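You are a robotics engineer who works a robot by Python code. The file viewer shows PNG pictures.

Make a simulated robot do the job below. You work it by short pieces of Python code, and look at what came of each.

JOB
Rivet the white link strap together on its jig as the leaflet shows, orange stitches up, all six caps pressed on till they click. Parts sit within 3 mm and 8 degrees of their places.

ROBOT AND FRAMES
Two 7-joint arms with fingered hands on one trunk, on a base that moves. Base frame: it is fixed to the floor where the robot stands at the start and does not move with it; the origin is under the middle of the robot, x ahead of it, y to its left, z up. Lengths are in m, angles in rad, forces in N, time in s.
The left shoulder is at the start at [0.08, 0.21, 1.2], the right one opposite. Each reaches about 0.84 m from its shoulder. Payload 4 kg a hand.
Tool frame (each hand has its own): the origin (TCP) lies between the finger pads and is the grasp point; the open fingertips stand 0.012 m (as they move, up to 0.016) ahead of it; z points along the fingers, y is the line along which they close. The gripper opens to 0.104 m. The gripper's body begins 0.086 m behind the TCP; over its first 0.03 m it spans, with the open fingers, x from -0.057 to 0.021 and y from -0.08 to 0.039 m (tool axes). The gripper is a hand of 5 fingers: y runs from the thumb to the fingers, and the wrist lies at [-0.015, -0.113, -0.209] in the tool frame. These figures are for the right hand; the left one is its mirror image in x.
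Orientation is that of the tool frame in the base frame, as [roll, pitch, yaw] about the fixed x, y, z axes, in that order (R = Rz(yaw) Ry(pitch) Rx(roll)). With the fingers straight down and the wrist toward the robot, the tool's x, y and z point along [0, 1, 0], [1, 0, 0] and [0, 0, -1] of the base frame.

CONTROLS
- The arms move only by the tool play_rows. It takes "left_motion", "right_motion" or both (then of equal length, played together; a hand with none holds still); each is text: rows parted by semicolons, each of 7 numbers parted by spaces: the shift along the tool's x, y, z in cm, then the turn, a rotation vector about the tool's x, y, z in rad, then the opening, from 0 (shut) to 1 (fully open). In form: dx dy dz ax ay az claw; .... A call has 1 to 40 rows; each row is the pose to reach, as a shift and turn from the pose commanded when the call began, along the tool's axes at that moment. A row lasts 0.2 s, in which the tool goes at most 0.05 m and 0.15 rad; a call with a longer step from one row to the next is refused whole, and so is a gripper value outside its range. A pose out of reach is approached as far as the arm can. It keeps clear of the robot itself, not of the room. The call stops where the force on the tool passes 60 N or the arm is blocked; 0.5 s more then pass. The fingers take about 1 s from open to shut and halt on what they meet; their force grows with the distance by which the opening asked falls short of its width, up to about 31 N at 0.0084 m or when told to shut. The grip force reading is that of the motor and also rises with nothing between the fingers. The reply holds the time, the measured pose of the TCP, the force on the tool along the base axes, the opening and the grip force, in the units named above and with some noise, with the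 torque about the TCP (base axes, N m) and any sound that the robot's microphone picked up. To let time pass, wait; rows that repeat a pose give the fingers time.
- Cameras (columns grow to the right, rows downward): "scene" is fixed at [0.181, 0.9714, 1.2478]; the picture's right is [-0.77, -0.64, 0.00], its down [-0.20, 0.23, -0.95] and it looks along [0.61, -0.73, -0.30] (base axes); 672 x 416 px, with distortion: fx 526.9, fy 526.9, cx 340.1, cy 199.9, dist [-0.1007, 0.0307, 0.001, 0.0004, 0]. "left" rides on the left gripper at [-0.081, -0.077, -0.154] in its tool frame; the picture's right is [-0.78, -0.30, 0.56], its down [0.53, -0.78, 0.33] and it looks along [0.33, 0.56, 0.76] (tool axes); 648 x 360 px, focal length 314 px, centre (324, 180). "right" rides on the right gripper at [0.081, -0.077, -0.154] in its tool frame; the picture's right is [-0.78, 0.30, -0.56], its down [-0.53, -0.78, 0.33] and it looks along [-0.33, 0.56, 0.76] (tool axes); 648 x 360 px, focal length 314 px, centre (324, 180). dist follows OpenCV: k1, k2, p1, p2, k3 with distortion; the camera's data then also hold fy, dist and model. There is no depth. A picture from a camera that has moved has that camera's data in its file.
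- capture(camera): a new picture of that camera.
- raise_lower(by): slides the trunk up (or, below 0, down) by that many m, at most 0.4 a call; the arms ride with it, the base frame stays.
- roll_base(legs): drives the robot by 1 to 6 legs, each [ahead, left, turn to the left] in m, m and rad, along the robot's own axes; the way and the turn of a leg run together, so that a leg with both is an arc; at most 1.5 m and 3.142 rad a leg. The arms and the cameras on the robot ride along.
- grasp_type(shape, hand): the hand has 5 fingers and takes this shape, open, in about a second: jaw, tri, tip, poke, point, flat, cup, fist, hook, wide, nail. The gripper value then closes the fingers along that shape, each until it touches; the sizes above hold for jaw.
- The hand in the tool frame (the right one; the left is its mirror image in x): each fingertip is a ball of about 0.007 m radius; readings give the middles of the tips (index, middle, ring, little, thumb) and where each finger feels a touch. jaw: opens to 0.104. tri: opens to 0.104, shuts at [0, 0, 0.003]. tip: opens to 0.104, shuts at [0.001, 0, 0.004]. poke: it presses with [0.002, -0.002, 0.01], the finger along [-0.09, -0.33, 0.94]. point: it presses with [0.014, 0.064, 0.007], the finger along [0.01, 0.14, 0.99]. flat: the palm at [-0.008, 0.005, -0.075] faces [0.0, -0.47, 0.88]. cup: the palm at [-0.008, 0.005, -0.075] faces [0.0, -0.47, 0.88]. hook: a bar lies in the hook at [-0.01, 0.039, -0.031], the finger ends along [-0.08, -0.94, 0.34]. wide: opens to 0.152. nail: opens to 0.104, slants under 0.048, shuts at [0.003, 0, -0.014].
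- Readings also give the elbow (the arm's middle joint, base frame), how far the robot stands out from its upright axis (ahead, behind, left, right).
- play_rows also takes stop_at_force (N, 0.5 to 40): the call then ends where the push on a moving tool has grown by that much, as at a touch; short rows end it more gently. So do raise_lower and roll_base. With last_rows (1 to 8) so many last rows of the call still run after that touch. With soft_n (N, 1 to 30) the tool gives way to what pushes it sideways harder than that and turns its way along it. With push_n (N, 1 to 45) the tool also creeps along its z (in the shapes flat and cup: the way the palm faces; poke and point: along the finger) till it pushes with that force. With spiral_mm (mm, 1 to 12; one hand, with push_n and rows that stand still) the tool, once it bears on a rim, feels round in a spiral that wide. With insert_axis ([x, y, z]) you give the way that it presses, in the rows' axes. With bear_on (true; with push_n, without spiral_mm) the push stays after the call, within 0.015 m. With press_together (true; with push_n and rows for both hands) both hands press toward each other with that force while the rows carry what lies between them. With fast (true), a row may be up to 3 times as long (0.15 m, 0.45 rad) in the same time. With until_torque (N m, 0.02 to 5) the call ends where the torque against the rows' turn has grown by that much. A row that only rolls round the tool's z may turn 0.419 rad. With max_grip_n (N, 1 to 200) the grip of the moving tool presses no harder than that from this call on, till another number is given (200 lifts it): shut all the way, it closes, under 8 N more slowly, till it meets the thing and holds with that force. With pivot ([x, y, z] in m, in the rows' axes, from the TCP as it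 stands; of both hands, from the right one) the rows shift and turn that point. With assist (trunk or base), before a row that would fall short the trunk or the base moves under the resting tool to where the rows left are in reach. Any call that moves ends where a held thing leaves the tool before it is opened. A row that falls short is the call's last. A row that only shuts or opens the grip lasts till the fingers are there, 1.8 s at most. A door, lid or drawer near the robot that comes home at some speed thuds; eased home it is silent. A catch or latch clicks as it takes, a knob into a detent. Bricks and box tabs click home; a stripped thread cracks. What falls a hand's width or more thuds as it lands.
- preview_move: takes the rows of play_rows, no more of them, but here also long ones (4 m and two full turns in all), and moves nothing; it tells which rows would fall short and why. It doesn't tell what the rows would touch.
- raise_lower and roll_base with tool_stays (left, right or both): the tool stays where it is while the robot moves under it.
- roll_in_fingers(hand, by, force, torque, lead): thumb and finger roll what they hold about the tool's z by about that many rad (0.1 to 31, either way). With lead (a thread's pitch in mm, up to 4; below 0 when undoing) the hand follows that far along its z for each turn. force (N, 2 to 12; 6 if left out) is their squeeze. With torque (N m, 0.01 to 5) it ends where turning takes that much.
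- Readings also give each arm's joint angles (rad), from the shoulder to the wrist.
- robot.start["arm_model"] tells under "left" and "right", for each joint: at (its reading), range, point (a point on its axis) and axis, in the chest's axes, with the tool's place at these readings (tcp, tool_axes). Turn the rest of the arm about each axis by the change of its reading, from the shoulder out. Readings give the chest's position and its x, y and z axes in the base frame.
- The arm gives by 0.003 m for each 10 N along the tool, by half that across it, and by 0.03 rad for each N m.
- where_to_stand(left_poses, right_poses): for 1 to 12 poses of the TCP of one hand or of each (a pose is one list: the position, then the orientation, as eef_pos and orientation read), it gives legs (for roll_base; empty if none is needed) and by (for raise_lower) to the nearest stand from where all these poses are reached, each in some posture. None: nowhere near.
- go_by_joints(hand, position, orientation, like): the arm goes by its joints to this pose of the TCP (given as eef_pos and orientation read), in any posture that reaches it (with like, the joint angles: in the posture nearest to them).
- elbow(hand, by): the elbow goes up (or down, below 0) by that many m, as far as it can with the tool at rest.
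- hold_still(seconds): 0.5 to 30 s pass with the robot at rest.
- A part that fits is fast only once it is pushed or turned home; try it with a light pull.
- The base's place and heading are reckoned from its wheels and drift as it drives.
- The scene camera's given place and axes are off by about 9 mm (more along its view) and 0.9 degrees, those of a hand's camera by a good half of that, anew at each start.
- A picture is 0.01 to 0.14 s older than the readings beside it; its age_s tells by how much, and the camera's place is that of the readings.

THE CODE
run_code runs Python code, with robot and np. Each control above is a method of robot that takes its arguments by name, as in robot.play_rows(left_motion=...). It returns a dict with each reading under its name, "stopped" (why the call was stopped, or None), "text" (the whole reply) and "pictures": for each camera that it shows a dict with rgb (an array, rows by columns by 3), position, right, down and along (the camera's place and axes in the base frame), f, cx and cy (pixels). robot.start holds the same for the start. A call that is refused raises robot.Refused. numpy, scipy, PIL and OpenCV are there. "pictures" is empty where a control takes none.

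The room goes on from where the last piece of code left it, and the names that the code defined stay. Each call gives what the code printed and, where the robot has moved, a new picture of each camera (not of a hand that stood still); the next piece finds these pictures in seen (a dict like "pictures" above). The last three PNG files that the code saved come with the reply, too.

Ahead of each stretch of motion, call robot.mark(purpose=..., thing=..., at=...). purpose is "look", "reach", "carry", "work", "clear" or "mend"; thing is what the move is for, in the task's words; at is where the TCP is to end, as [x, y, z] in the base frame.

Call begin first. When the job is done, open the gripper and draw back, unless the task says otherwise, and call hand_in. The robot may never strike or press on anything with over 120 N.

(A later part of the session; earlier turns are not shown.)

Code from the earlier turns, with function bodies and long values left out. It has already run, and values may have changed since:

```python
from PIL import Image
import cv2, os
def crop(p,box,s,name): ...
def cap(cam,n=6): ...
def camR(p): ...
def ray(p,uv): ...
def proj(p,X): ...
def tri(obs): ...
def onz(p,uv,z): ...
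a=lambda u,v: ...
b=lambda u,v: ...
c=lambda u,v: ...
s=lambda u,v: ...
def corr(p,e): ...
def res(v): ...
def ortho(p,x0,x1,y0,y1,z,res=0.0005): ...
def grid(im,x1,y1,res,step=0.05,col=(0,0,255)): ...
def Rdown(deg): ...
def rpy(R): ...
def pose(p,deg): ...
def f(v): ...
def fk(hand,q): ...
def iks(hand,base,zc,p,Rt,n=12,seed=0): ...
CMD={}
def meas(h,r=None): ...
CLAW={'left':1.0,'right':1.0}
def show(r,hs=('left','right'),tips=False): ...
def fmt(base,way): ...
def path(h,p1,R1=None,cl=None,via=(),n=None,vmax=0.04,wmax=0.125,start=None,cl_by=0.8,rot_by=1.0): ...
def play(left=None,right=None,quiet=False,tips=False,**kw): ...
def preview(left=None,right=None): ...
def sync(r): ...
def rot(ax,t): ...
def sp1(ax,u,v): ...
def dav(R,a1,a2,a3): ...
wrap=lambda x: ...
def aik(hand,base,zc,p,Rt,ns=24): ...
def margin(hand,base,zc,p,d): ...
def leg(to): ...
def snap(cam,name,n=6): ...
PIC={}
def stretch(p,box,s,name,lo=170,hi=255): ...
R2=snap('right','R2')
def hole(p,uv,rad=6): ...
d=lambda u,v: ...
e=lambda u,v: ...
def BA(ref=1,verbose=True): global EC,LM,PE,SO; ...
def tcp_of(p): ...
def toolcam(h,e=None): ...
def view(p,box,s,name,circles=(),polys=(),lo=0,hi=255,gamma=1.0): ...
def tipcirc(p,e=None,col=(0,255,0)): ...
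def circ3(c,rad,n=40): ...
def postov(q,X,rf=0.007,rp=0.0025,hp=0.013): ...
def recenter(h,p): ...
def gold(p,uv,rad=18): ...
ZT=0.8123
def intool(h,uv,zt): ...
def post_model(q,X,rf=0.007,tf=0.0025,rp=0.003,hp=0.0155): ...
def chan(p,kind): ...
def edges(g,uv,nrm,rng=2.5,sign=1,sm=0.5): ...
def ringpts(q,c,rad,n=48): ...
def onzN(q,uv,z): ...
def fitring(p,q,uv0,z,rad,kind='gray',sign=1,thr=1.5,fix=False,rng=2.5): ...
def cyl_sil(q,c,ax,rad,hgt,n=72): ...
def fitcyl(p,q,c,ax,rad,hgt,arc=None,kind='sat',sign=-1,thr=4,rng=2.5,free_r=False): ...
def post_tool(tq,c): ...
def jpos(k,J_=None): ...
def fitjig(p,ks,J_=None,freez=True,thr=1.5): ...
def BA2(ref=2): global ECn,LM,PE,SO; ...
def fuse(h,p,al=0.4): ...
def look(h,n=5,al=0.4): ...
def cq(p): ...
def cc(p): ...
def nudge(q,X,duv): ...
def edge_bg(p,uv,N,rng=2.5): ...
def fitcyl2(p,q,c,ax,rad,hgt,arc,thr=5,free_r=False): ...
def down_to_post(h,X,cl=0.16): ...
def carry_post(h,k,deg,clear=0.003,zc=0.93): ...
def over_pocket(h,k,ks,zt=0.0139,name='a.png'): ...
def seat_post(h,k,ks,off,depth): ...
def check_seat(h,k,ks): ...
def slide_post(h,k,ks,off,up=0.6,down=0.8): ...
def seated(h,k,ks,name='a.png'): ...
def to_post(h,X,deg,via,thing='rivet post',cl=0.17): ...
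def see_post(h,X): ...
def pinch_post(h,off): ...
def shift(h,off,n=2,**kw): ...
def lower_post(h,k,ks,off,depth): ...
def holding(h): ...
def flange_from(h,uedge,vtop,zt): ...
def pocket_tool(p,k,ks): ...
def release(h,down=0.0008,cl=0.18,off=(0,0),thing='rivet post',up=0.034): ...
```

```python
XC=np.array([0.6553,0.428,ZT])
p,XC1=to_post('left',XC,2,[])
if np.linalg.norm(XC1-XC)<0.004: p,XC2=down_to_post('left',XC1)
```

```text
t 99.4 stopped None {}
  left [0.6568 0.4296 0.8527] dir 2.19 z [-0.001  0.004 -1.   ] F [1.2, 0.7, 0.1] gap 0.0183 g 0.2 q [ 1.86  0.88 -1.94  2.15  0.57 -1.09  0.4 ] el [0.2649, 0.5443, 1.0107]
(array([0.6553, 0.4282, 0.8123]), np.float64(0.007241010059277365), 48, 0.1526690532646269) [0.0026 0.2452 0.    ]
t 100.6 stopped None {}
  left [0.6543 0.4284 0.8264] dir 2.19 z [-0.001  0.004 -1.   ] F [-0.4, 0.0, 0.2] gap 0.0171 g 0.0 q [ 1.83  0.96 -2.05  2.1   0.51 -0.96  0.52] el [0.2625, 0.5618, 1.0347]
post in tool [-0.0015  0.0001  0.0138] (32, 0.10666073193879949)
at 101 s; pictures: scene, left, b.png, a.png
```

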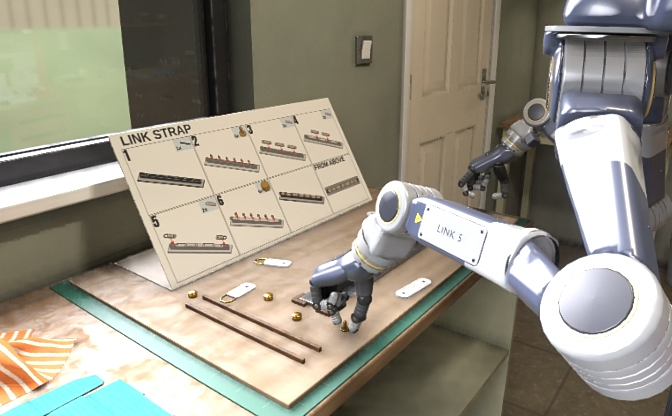

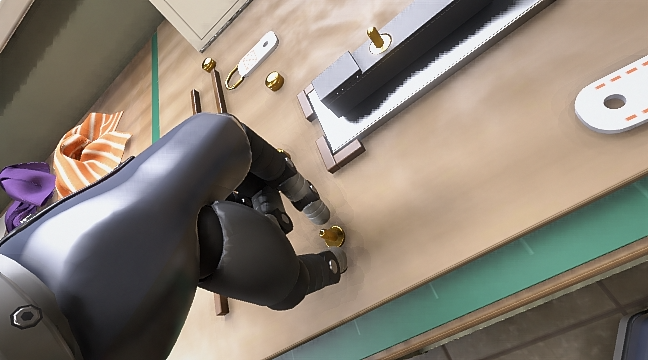

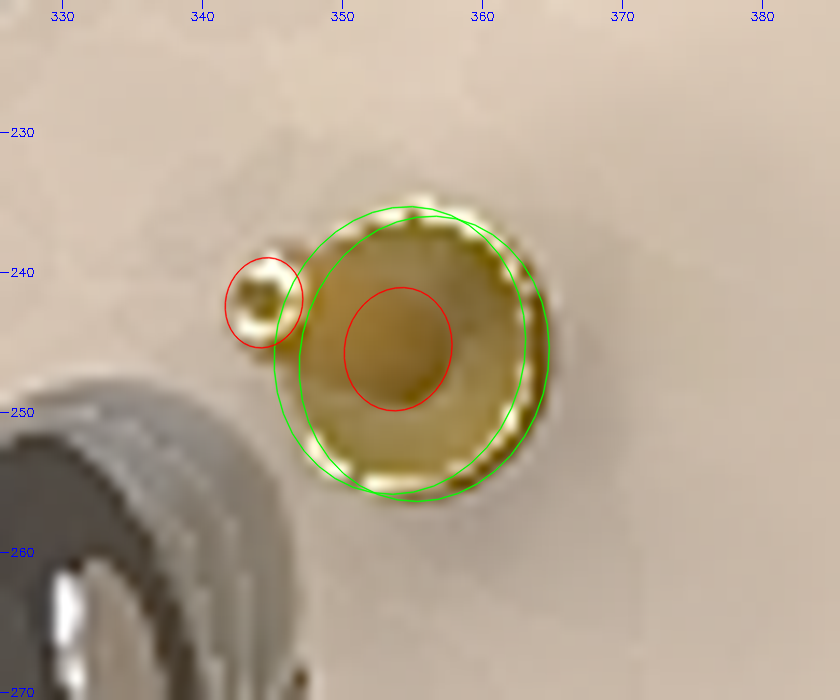

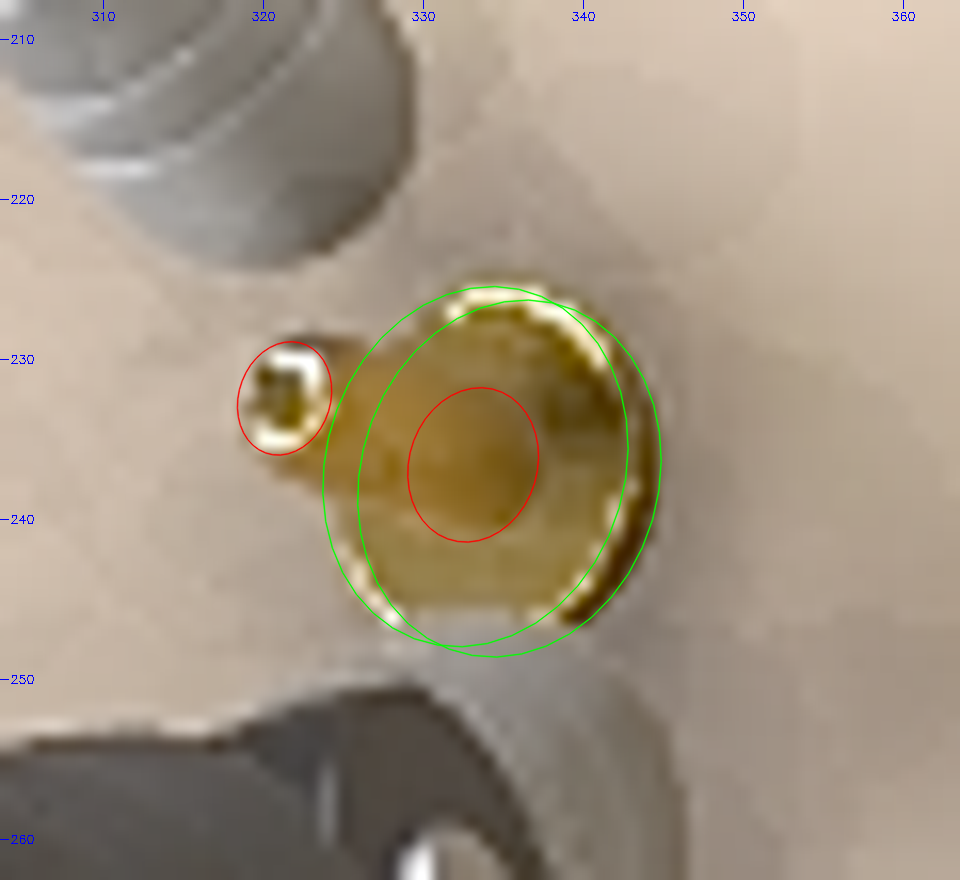

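```python
p=pinch_post('left',(-0.8,0.1,0)); os.replace('a.png','c.png')
if holding('left'):
    carry_post('left',2,2,clear=0.0035,zc=0.925)
    p=look('left'); q=cc(p)
    J2,pk=pocket_tool(p,2,[3,4]); print(J2,pk)
    view(p,(310,210,362,260),19,'a.png',polys=[(proj(q,circ3(jpos(2,J2),0.0075)),(255,255,0))],gamma=0.6)
```

```text
t 102.0 stopped None {'left_touch': [[-0.0004, 0.0035, 0.0028], None, None, None, [0.0006, -0.0036, 0.0017]]}
  left [0.6546 0.429  0.8263] dir 2.19 z [-0.001  0.004 -1.   ] F [-0.1, -0.2, -0.2] gap 0.0082 g 3.0 q [ 1.82  0.98 -2.06  2.1   0.5  -0.95  0.55] el [0.268, 0.5685, 1.0371]
    [[-0.001, 0.0084, 0.003], [0.0091, -0.0029, -0.0508], [0.0253, -0.0075, -0.0588], [0.0363, -0.0066, -0.0655], [0.0, -0.0101, 0.0015]]
t 104.6 stopped None {'left_touch': [[0.0, 0.0032, 0.003], None, None, None, [0.0001, -0.0034, 0.002]]}
  left [0.7493 0.2882 0.8574] dir 1.85 z [-0.004  0.003 -1.   ] F [0.3, -0.6, 0.1] gap 0.0081 g 3.7 q [ 0.96  0.94 -1.73  1.95  0.39 -1.32  1.03] el [0.4764, 0.5504, 1.0233]
    [[-0.001, 0.0084, 0.003], [0.0082, -0.0032, -0.0552], [0.0255, -0.0058, -0.0611], [0.0361, -0.007, -0.0681], [-0.0016, -0.0093, 0.0022]]
{'c6': array([0.7605, 0.0456, 0.8388]), 'yaw': np.float64(0.05820335958909477), 'res': 0.10640067281325172} [-0.0011 -0.0016  0.0182]
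at 105 s; pictures: scene, left, c.png, a.png
```

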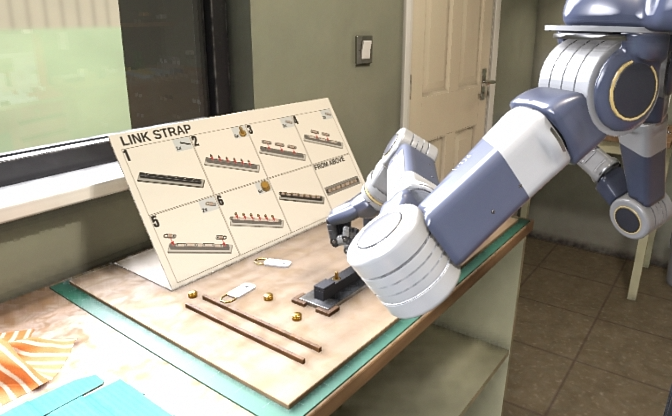

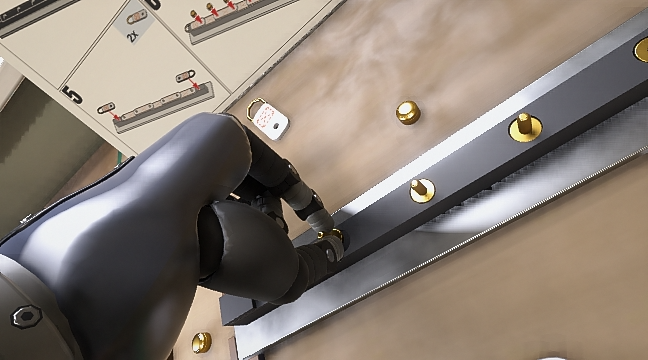

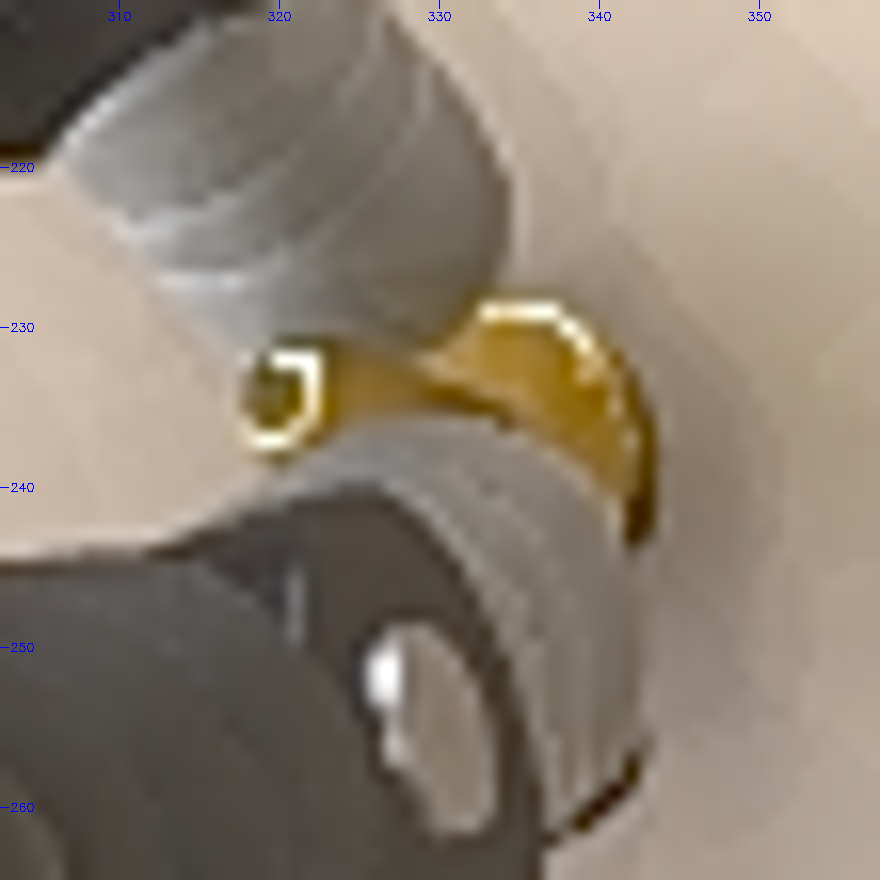

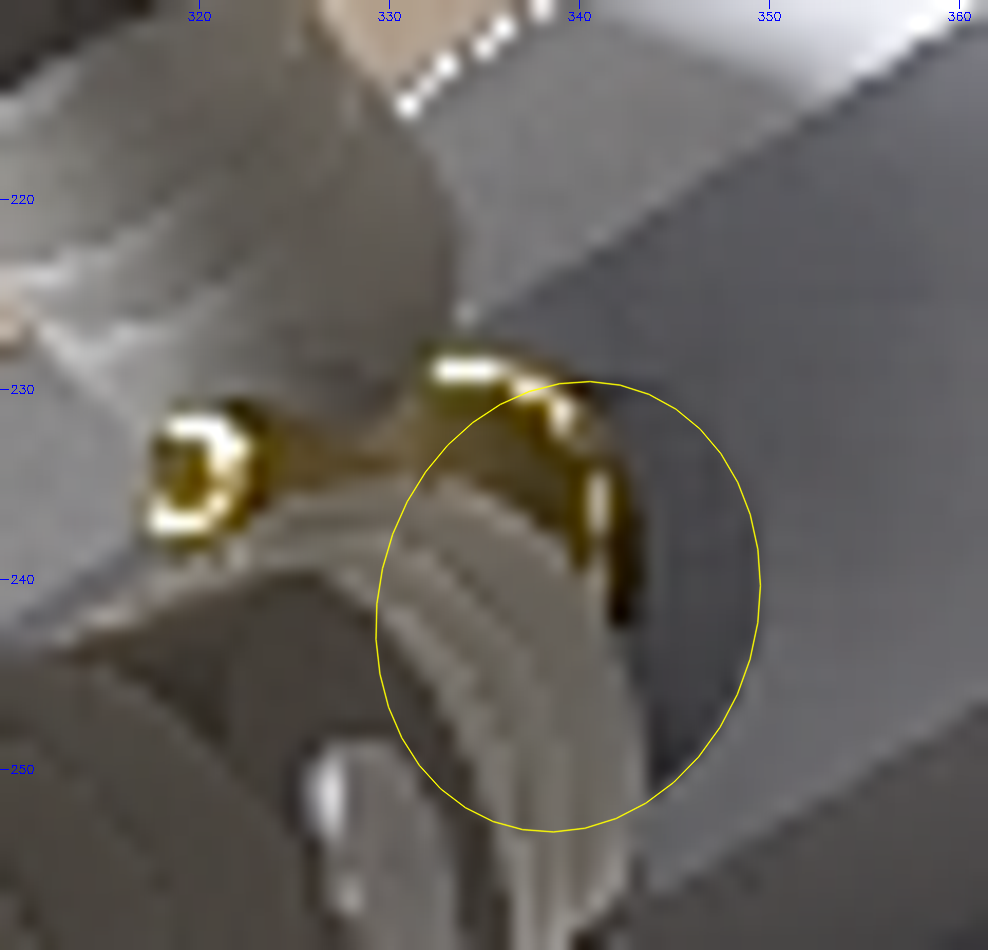

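```python
shift('left',(-1.2,-1.2,2.3),n=2)
p=check_seat('left',2,[3,4])
```

```text
t 105.4 stopped None {'left_touch': [[0.0003, 0.0034, 0.0025], None, None, None, [0.0004, -0.0028, 0.0022]]}
  left [0.7457 0.2853 0.8551] dir 1.85 z [-0.004  0.003 -1.   ] F [-0.8, 0.0, 0.3] gap 0.0081 g 4.2 q [ 0.96  0.94 -1.74  1.96  0.38 -1.32  1.03] el [0.4736, 0.5474, 1.0233]
pocket in tool [0.0001 0.0003 0.0159]
at 105 s; pictures: scene, a.png
```

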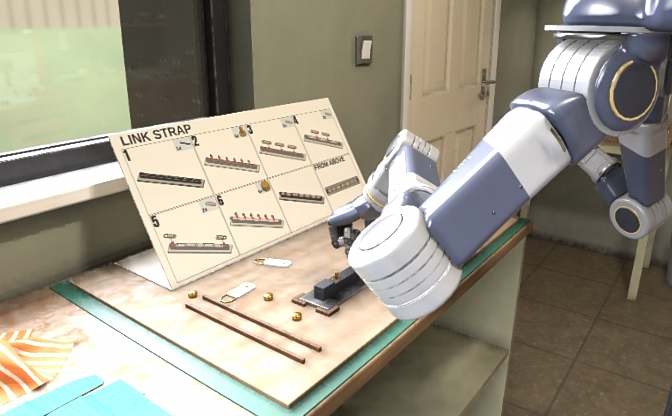

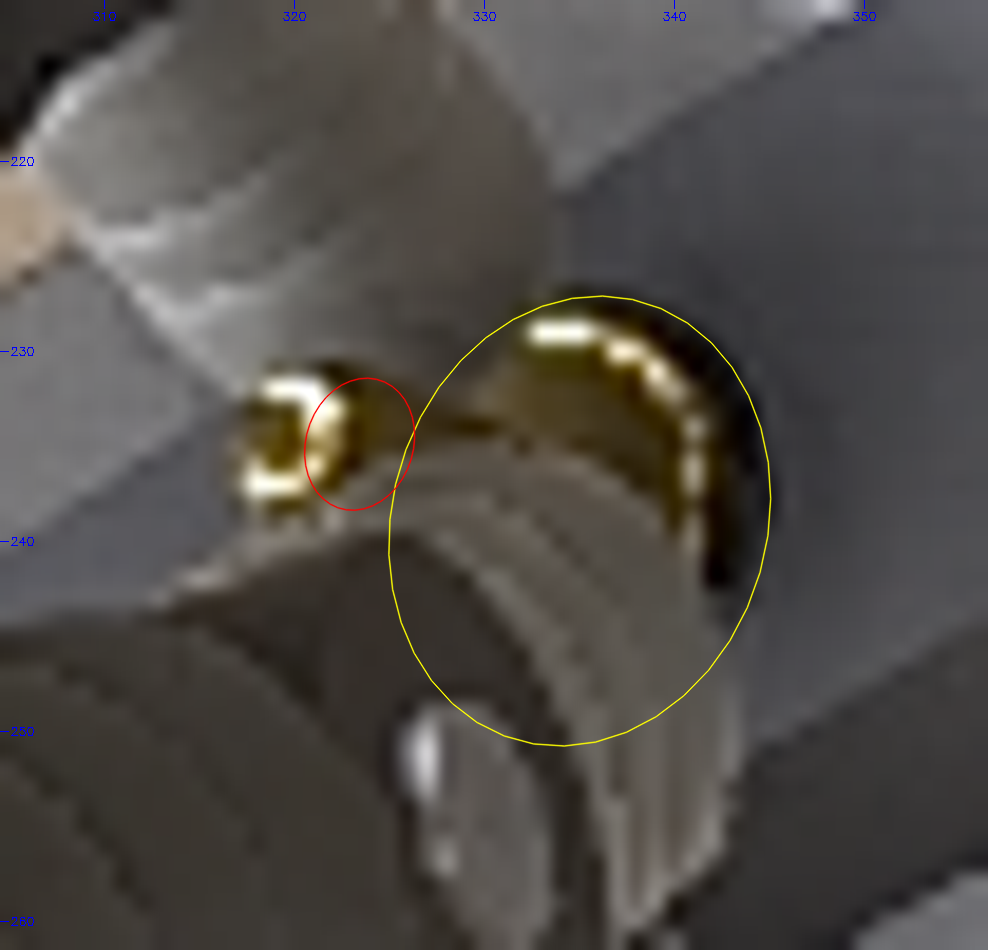

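```python
p=lower_post('left',2,[3,4],(-0.1,0.5),3.2)
```

```text
t 107.4 stopped stopped in row 5 (left hand): the force on the tool changed by as much as was asked; the commanded pose now lies on the row's line, as far along as the tool got {'left_touch': [[-0.0003, 0.0031, 0.0026], None, None, None, [-0.0002, -0.0035, 0.0059]]}
  left [0.7464 0.2843 0.8526] dir 1.85 z [-0.004  0.003 -1.   ] F [-0.5, -0.8, 1.7] gap 0.0056 g 4.2 q [ 0.96  0.93 -1.74  1.95  0.37 -1.31  1.03] el [0.4733, 0.5473, 1.0235]
pocket in tool [0.0008 0.001  0.0138]
at 107 s; pictures: scene, a.png
```

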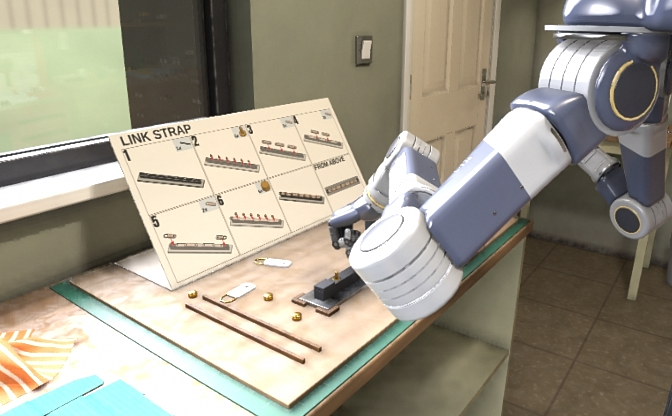

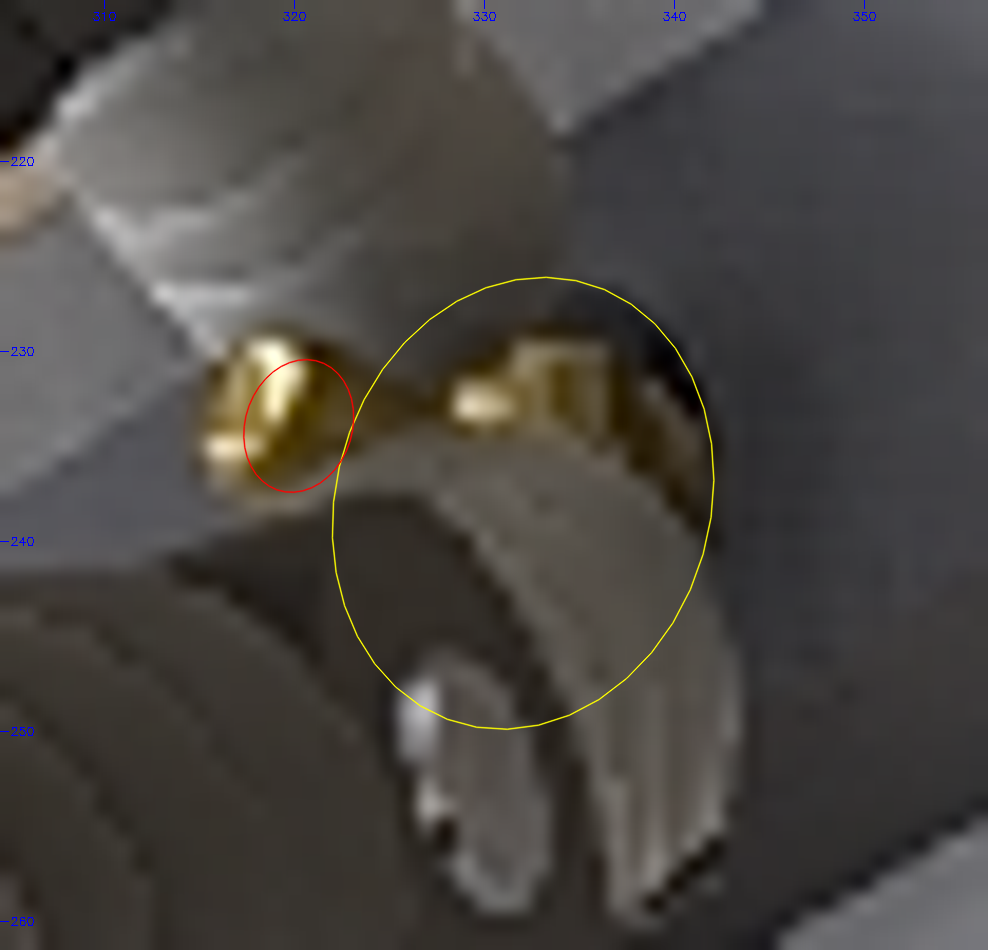

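```python
p=slide_post('left',2,[3,4],(0.5,1.9),0.6,0.7)
```

```text
t 108.6 stopped None {'left_touch': [[0.0012, 0.003, 0.003], None, None, None, [0.0023, -0.0029, 0.0029]]}
  left [0.7483 0.2857 0.8527] dir 1.85 z [-0.004  0.003 -1.   ] F [0.6, -0.4, -0.2] gap 0.0068 g 3.4 q [ 0.96  0.93 -1.74  1.95  0.37 -1.31  1.03] el [0.4733, 0.5473, 1.0235]
pocket in tool [ 0.0001 -0.0006  0.0137]
at 109 s; pictures: scene, a.png
```

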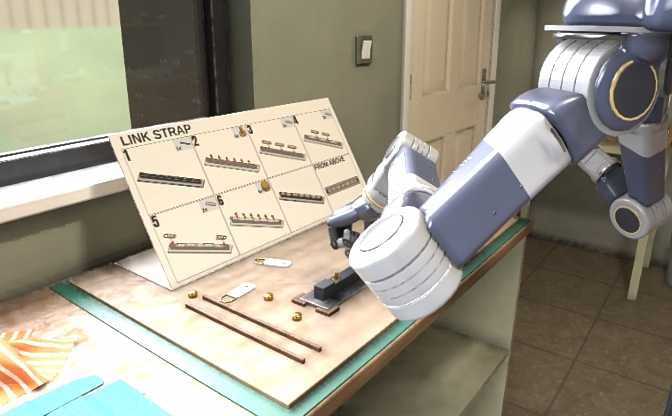

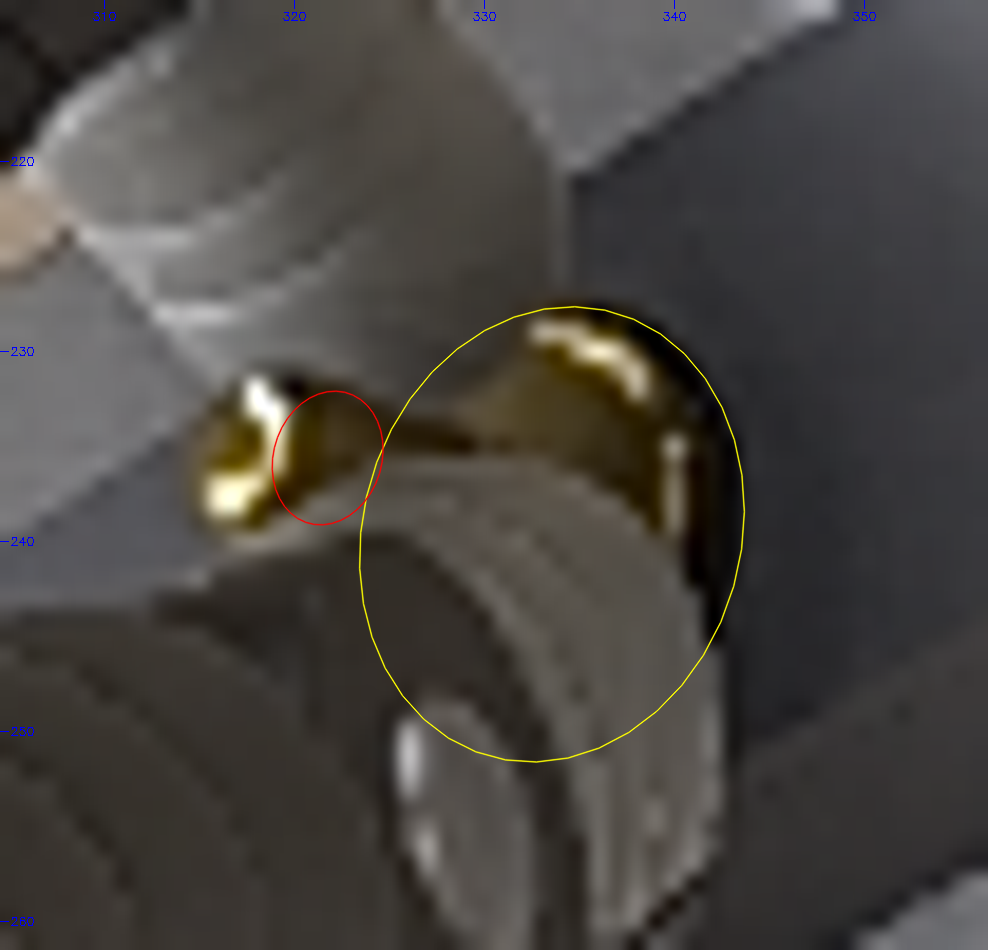

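```python
p=slide_post('left',2,[3,4],(-1.1,-0.2),0.0,1.0)
```

```text
t 109.7 stopped None {'left_touch': [[0.0008, 0.0019, 0.0037], None, None, None, [0.0022, -0.0032, 0.0028]]}
  left [0.749  0.2847 0.8522] dir 1.85 z [-0.004  0.003 -1.   ] F [0.5, 0.1, 0.5] gap 0.006 g 3.1 q [ 0.95  0.93 -1.74  1.95  0.37 -1.31  1.03] el [0.4715, 0.5428, 1.0222]
pocket in tool [ 0.0011 -0.0006  0.0138]
at 110 s; pictures: scene, a.png
```

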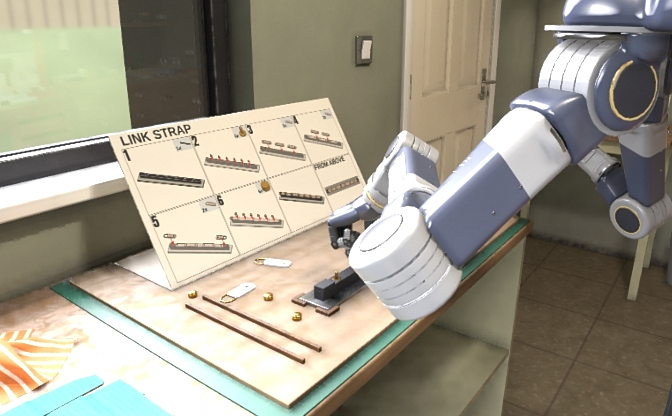

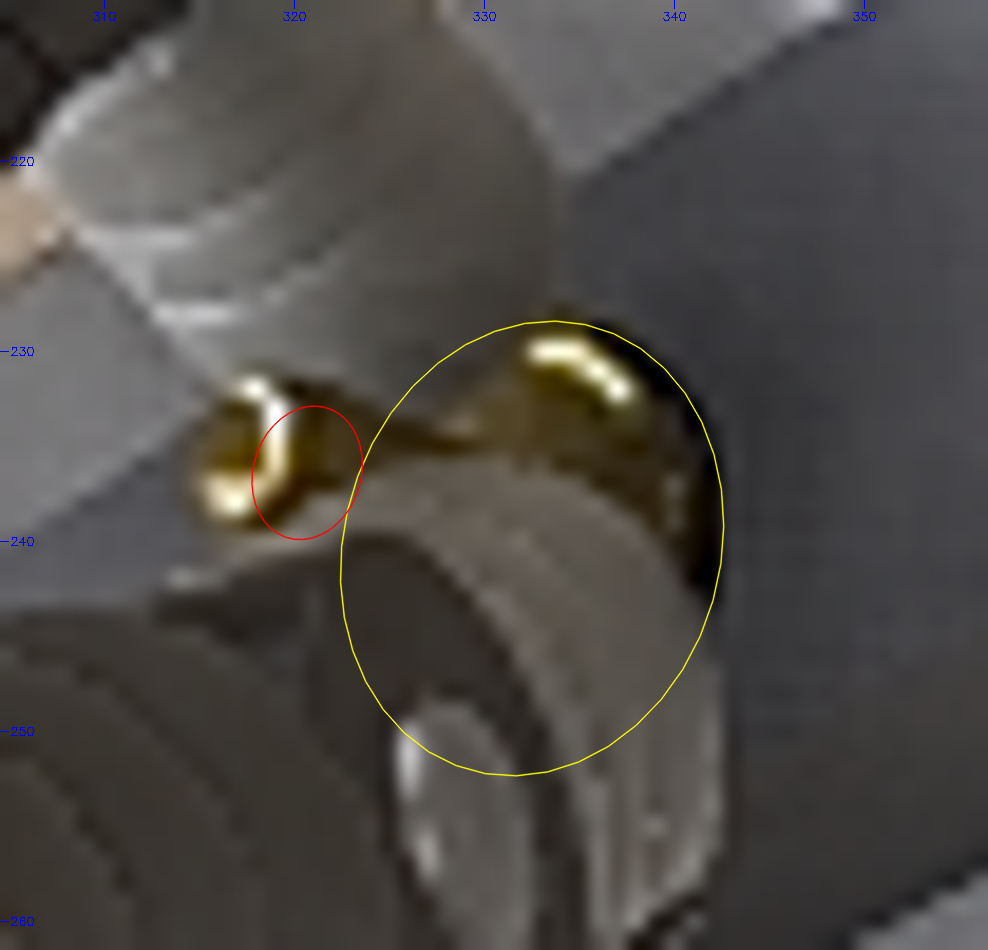

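```python
p=lower_post('left',2,[3,4],(0,0),1.8)
```

```text
t 110.8 stopped None {'left_touch': [[0.0013, 0.0018, 0.0033], None, None, None, [0.0012, -0.0029, 0.003]]}
  left [0.7477 0.2834 0.8505] dir 1.85 z [-0.004  0.003 -1.   ] F [-1.0, -0.1, -1.1] gap 0.0038 g 0.8 q [ 0.95  0.93 -1.74  1.94  0.37 -1.31  1.03] el [0.4737, 0.5474, 1.0197]
pocket in tool [ 0.0014 -0.0014  0.0126]
at 111 s; pictures: scene, a.png
```

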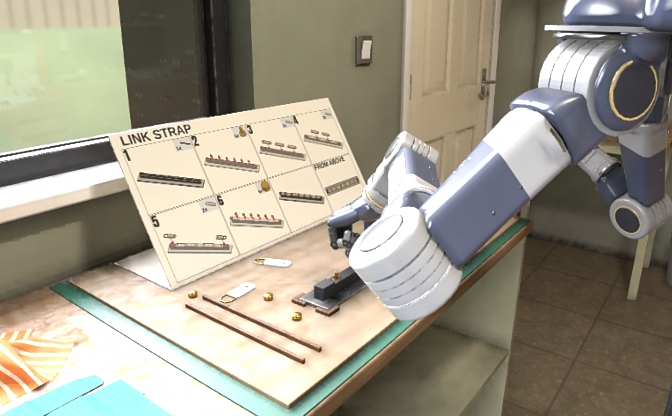

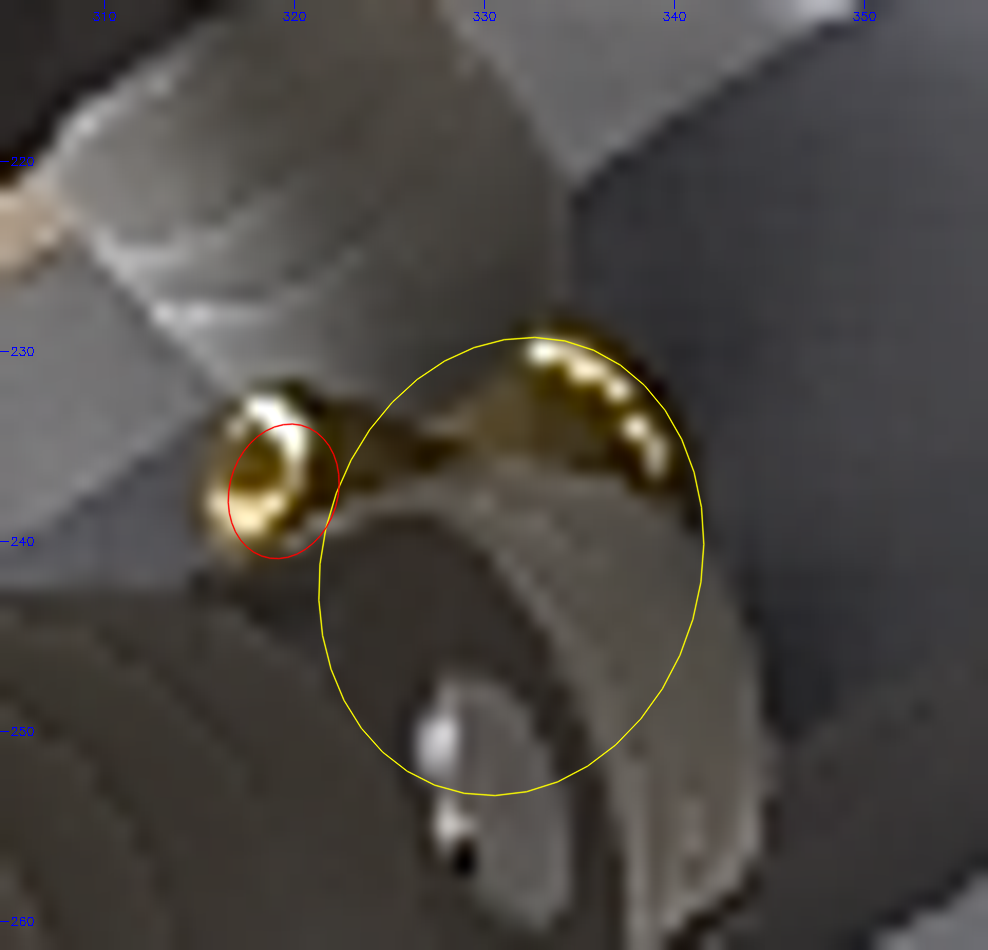

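```python
release('left',down=0.0002,off=(0,-0.3))
p,J2=seated('left',2,[3,4])
```

```text
t 112.9 stopped None {}
  left [0.7486 0.2836 0.8849] dir 1.85 z [-0.002  0.003 -1.   ] F [-0.1, -0.3, -0.6] gap 0.0182 g 0.0 q [ 0.92  0.97 -1.65  2.    0.44 -1.4   1.01] el [0.4842, 0.5463, 1.033]
{'c6': array([0.7623, 0.0452, 0.8412]), 'yaw': np.float64(0.07119769989379578), 'res': 0.22182353256658233}
at 113 s; pictures: scene, left, a.png
```

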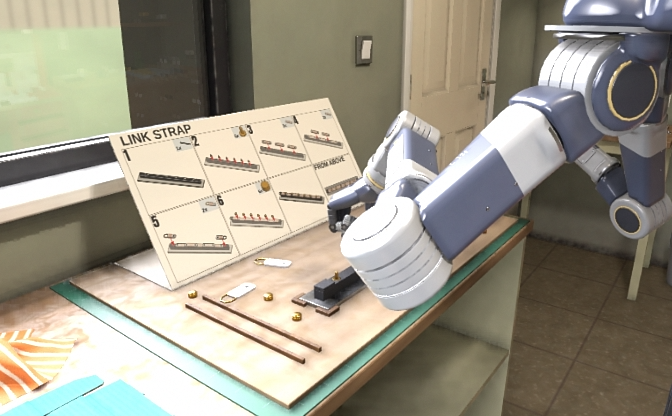

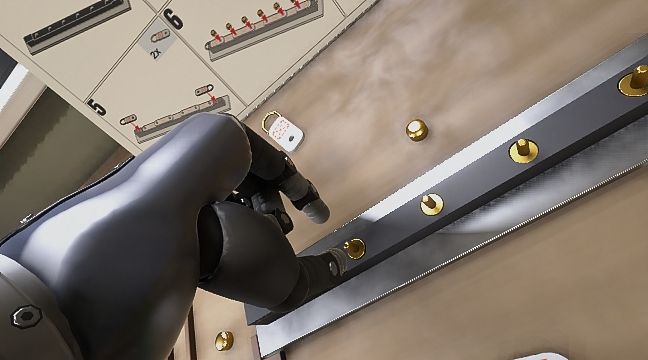

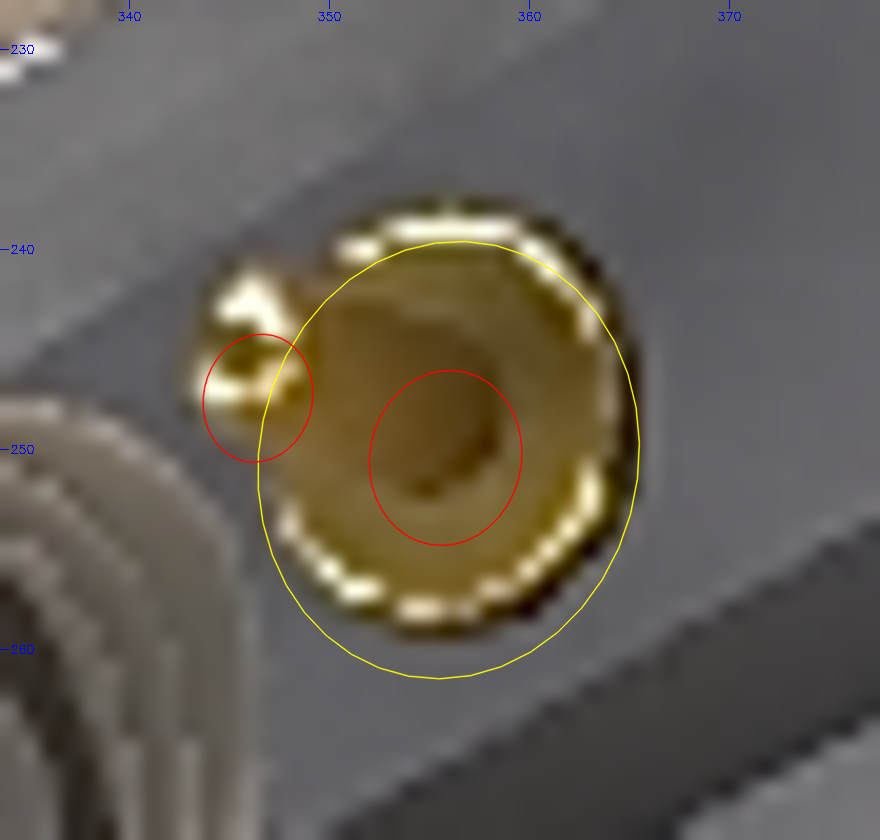

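```python
q=cc(p)
for k in (2,3,4):
    o=fitcyl2(p,q,jpos(k)-[0,0,0.0001],[0,0,1],0.0075,0.0001,(0,359),free_r=True); print(k,o[:4],(o[0]-jpos(k))*1000)
im=ortho(q,0.725,0.785,0.09,0.31,0.8395,0.00015); Image.fromarray(grid(im,0.785,0.31,0.00015,0.01)).save('a.png')
view(p,(330,228,380,270),20,'b.png',gamma=0.6)
```

```text
2 (array([0.7474, 0.2851, 0.8394]), np.float64(0.0071867226530056855), 72, 0.29641811266380497) [-0.3447 -0.1266 -0.1   ]
3 (array([0.7505, 0.2249, 0.8394]), np.float64(0.007002007992812539), 72, 0.32261913051368835) [-0.6096 -0.3833 -0.1   ]
4 (array([0.7536, 0.1652, 0.8394]), np.float64(0.007461938053639997), 71, 0.1106413587873296) [-0.9813 -0.1931 -0.1   ]
at 113 s; pictures: a.png, b.png
```

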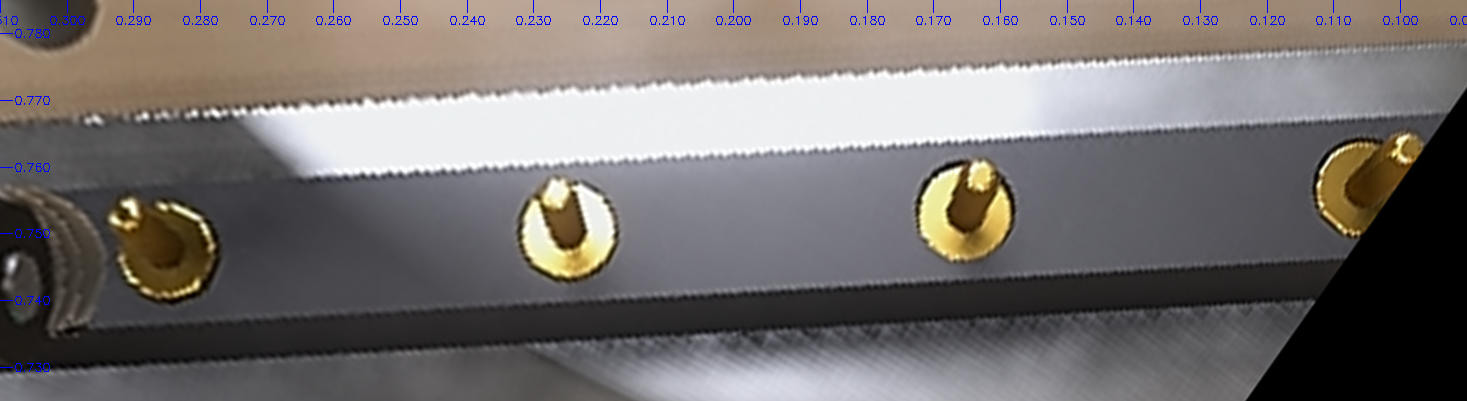

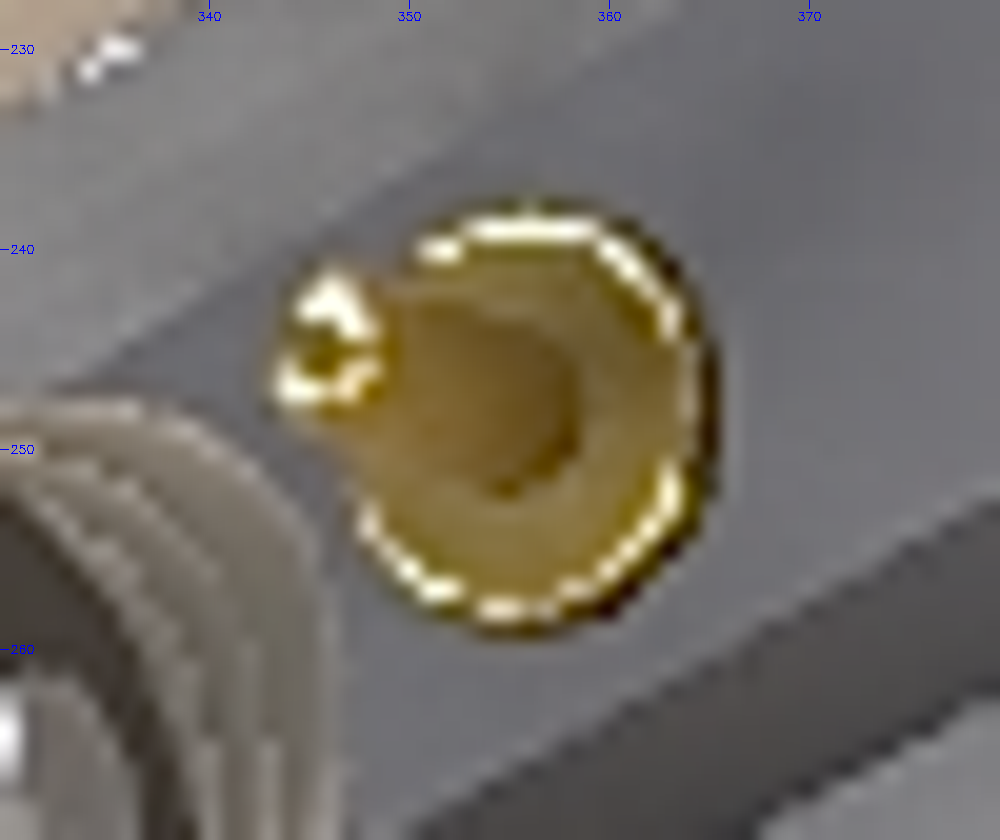

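```python
ZL=ZT+0.0025
def linkortho(p,q,c,ang,z,res=0.0001,L=0.05,W=0.018):
    ex=np.array([np.cos(ang),np.sin(ang),0]); ey=np.array([-np.sin(ang),np.cos(ang),0])
    xs=np.arange(-L,L+1e-9,res); ys=np.arange(W,-W-1e-9,-res); Xg,Yg=np.meshgrid(xs,ys)
    Pn=np.array([c[0],c[1],z])+Xg.reshape(-1,1)*ex+Yg.reshape(-1,1)*ey; uv=proj(q,Pn).astype(np.float32).reshape(*Xg.shape,2)
    return np.clip(cv2.remap(np.asarray(p['rgb'],np.float32),uv[...,0],uv[...,1],cv2.INTER_CUBIC),0,255).astype(np.uint8)
def byholes(p,q,u1,u2,r1,r2,z):
    h1=hole(p,u1,r1); h2=hole(p,u2,r2)
    for i in range(3):
        A,B=onz(q,h1,z),onz(q,h2,z); d_=np.linalg.norm(A-B); z=q['position'][2]-(q['position'][2]-z)*0.06/d_
    return (A+B)/2,np.arctan2(*(B-A)[[1,0]]),z
ims=[]
p22=PIC['R22']
for P__,u1,u2,r1,r2 in ((R2,e(316,708),e(483,648),9,7),(R2,e(46,245),e(246,288),9,7),(p22,(114,19),(205,32),9,7)):
    q=cc(P__); c,an,z=byholes(P__,q,u1,u2,r1,r2,ZL); print(c,np.degrees(an),z)
    im=linkortho(P__,q,c,an,z,0.00008).copy()
    for x in range(-45,46,5): cv2.line(im,(int(625+x/0.08),0),(int(625+x/0.08),14 if x%10==0 else 7),(0,0,255),1)
    for y in range(-15,16,5): cv2.line(im,(0,int(225+y/0.08)),(12,int(225+y/0.08)),(0,0,255),1)
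    ims.append(im)
Image.fromarray(np.vstack(ims)).save('a.png')
```

```text
[ 0.9166 -0.18    0.814 ] -17.652027516808552 0.8139705595829378
[0.918  0.0022 0.8132] -35.73210767426774 0.8132317852398524
[ 0.9166 -0.0004  0.8142] -36.464409869479425 0.8141584124453969
at 113 s; pictures: a.png
```

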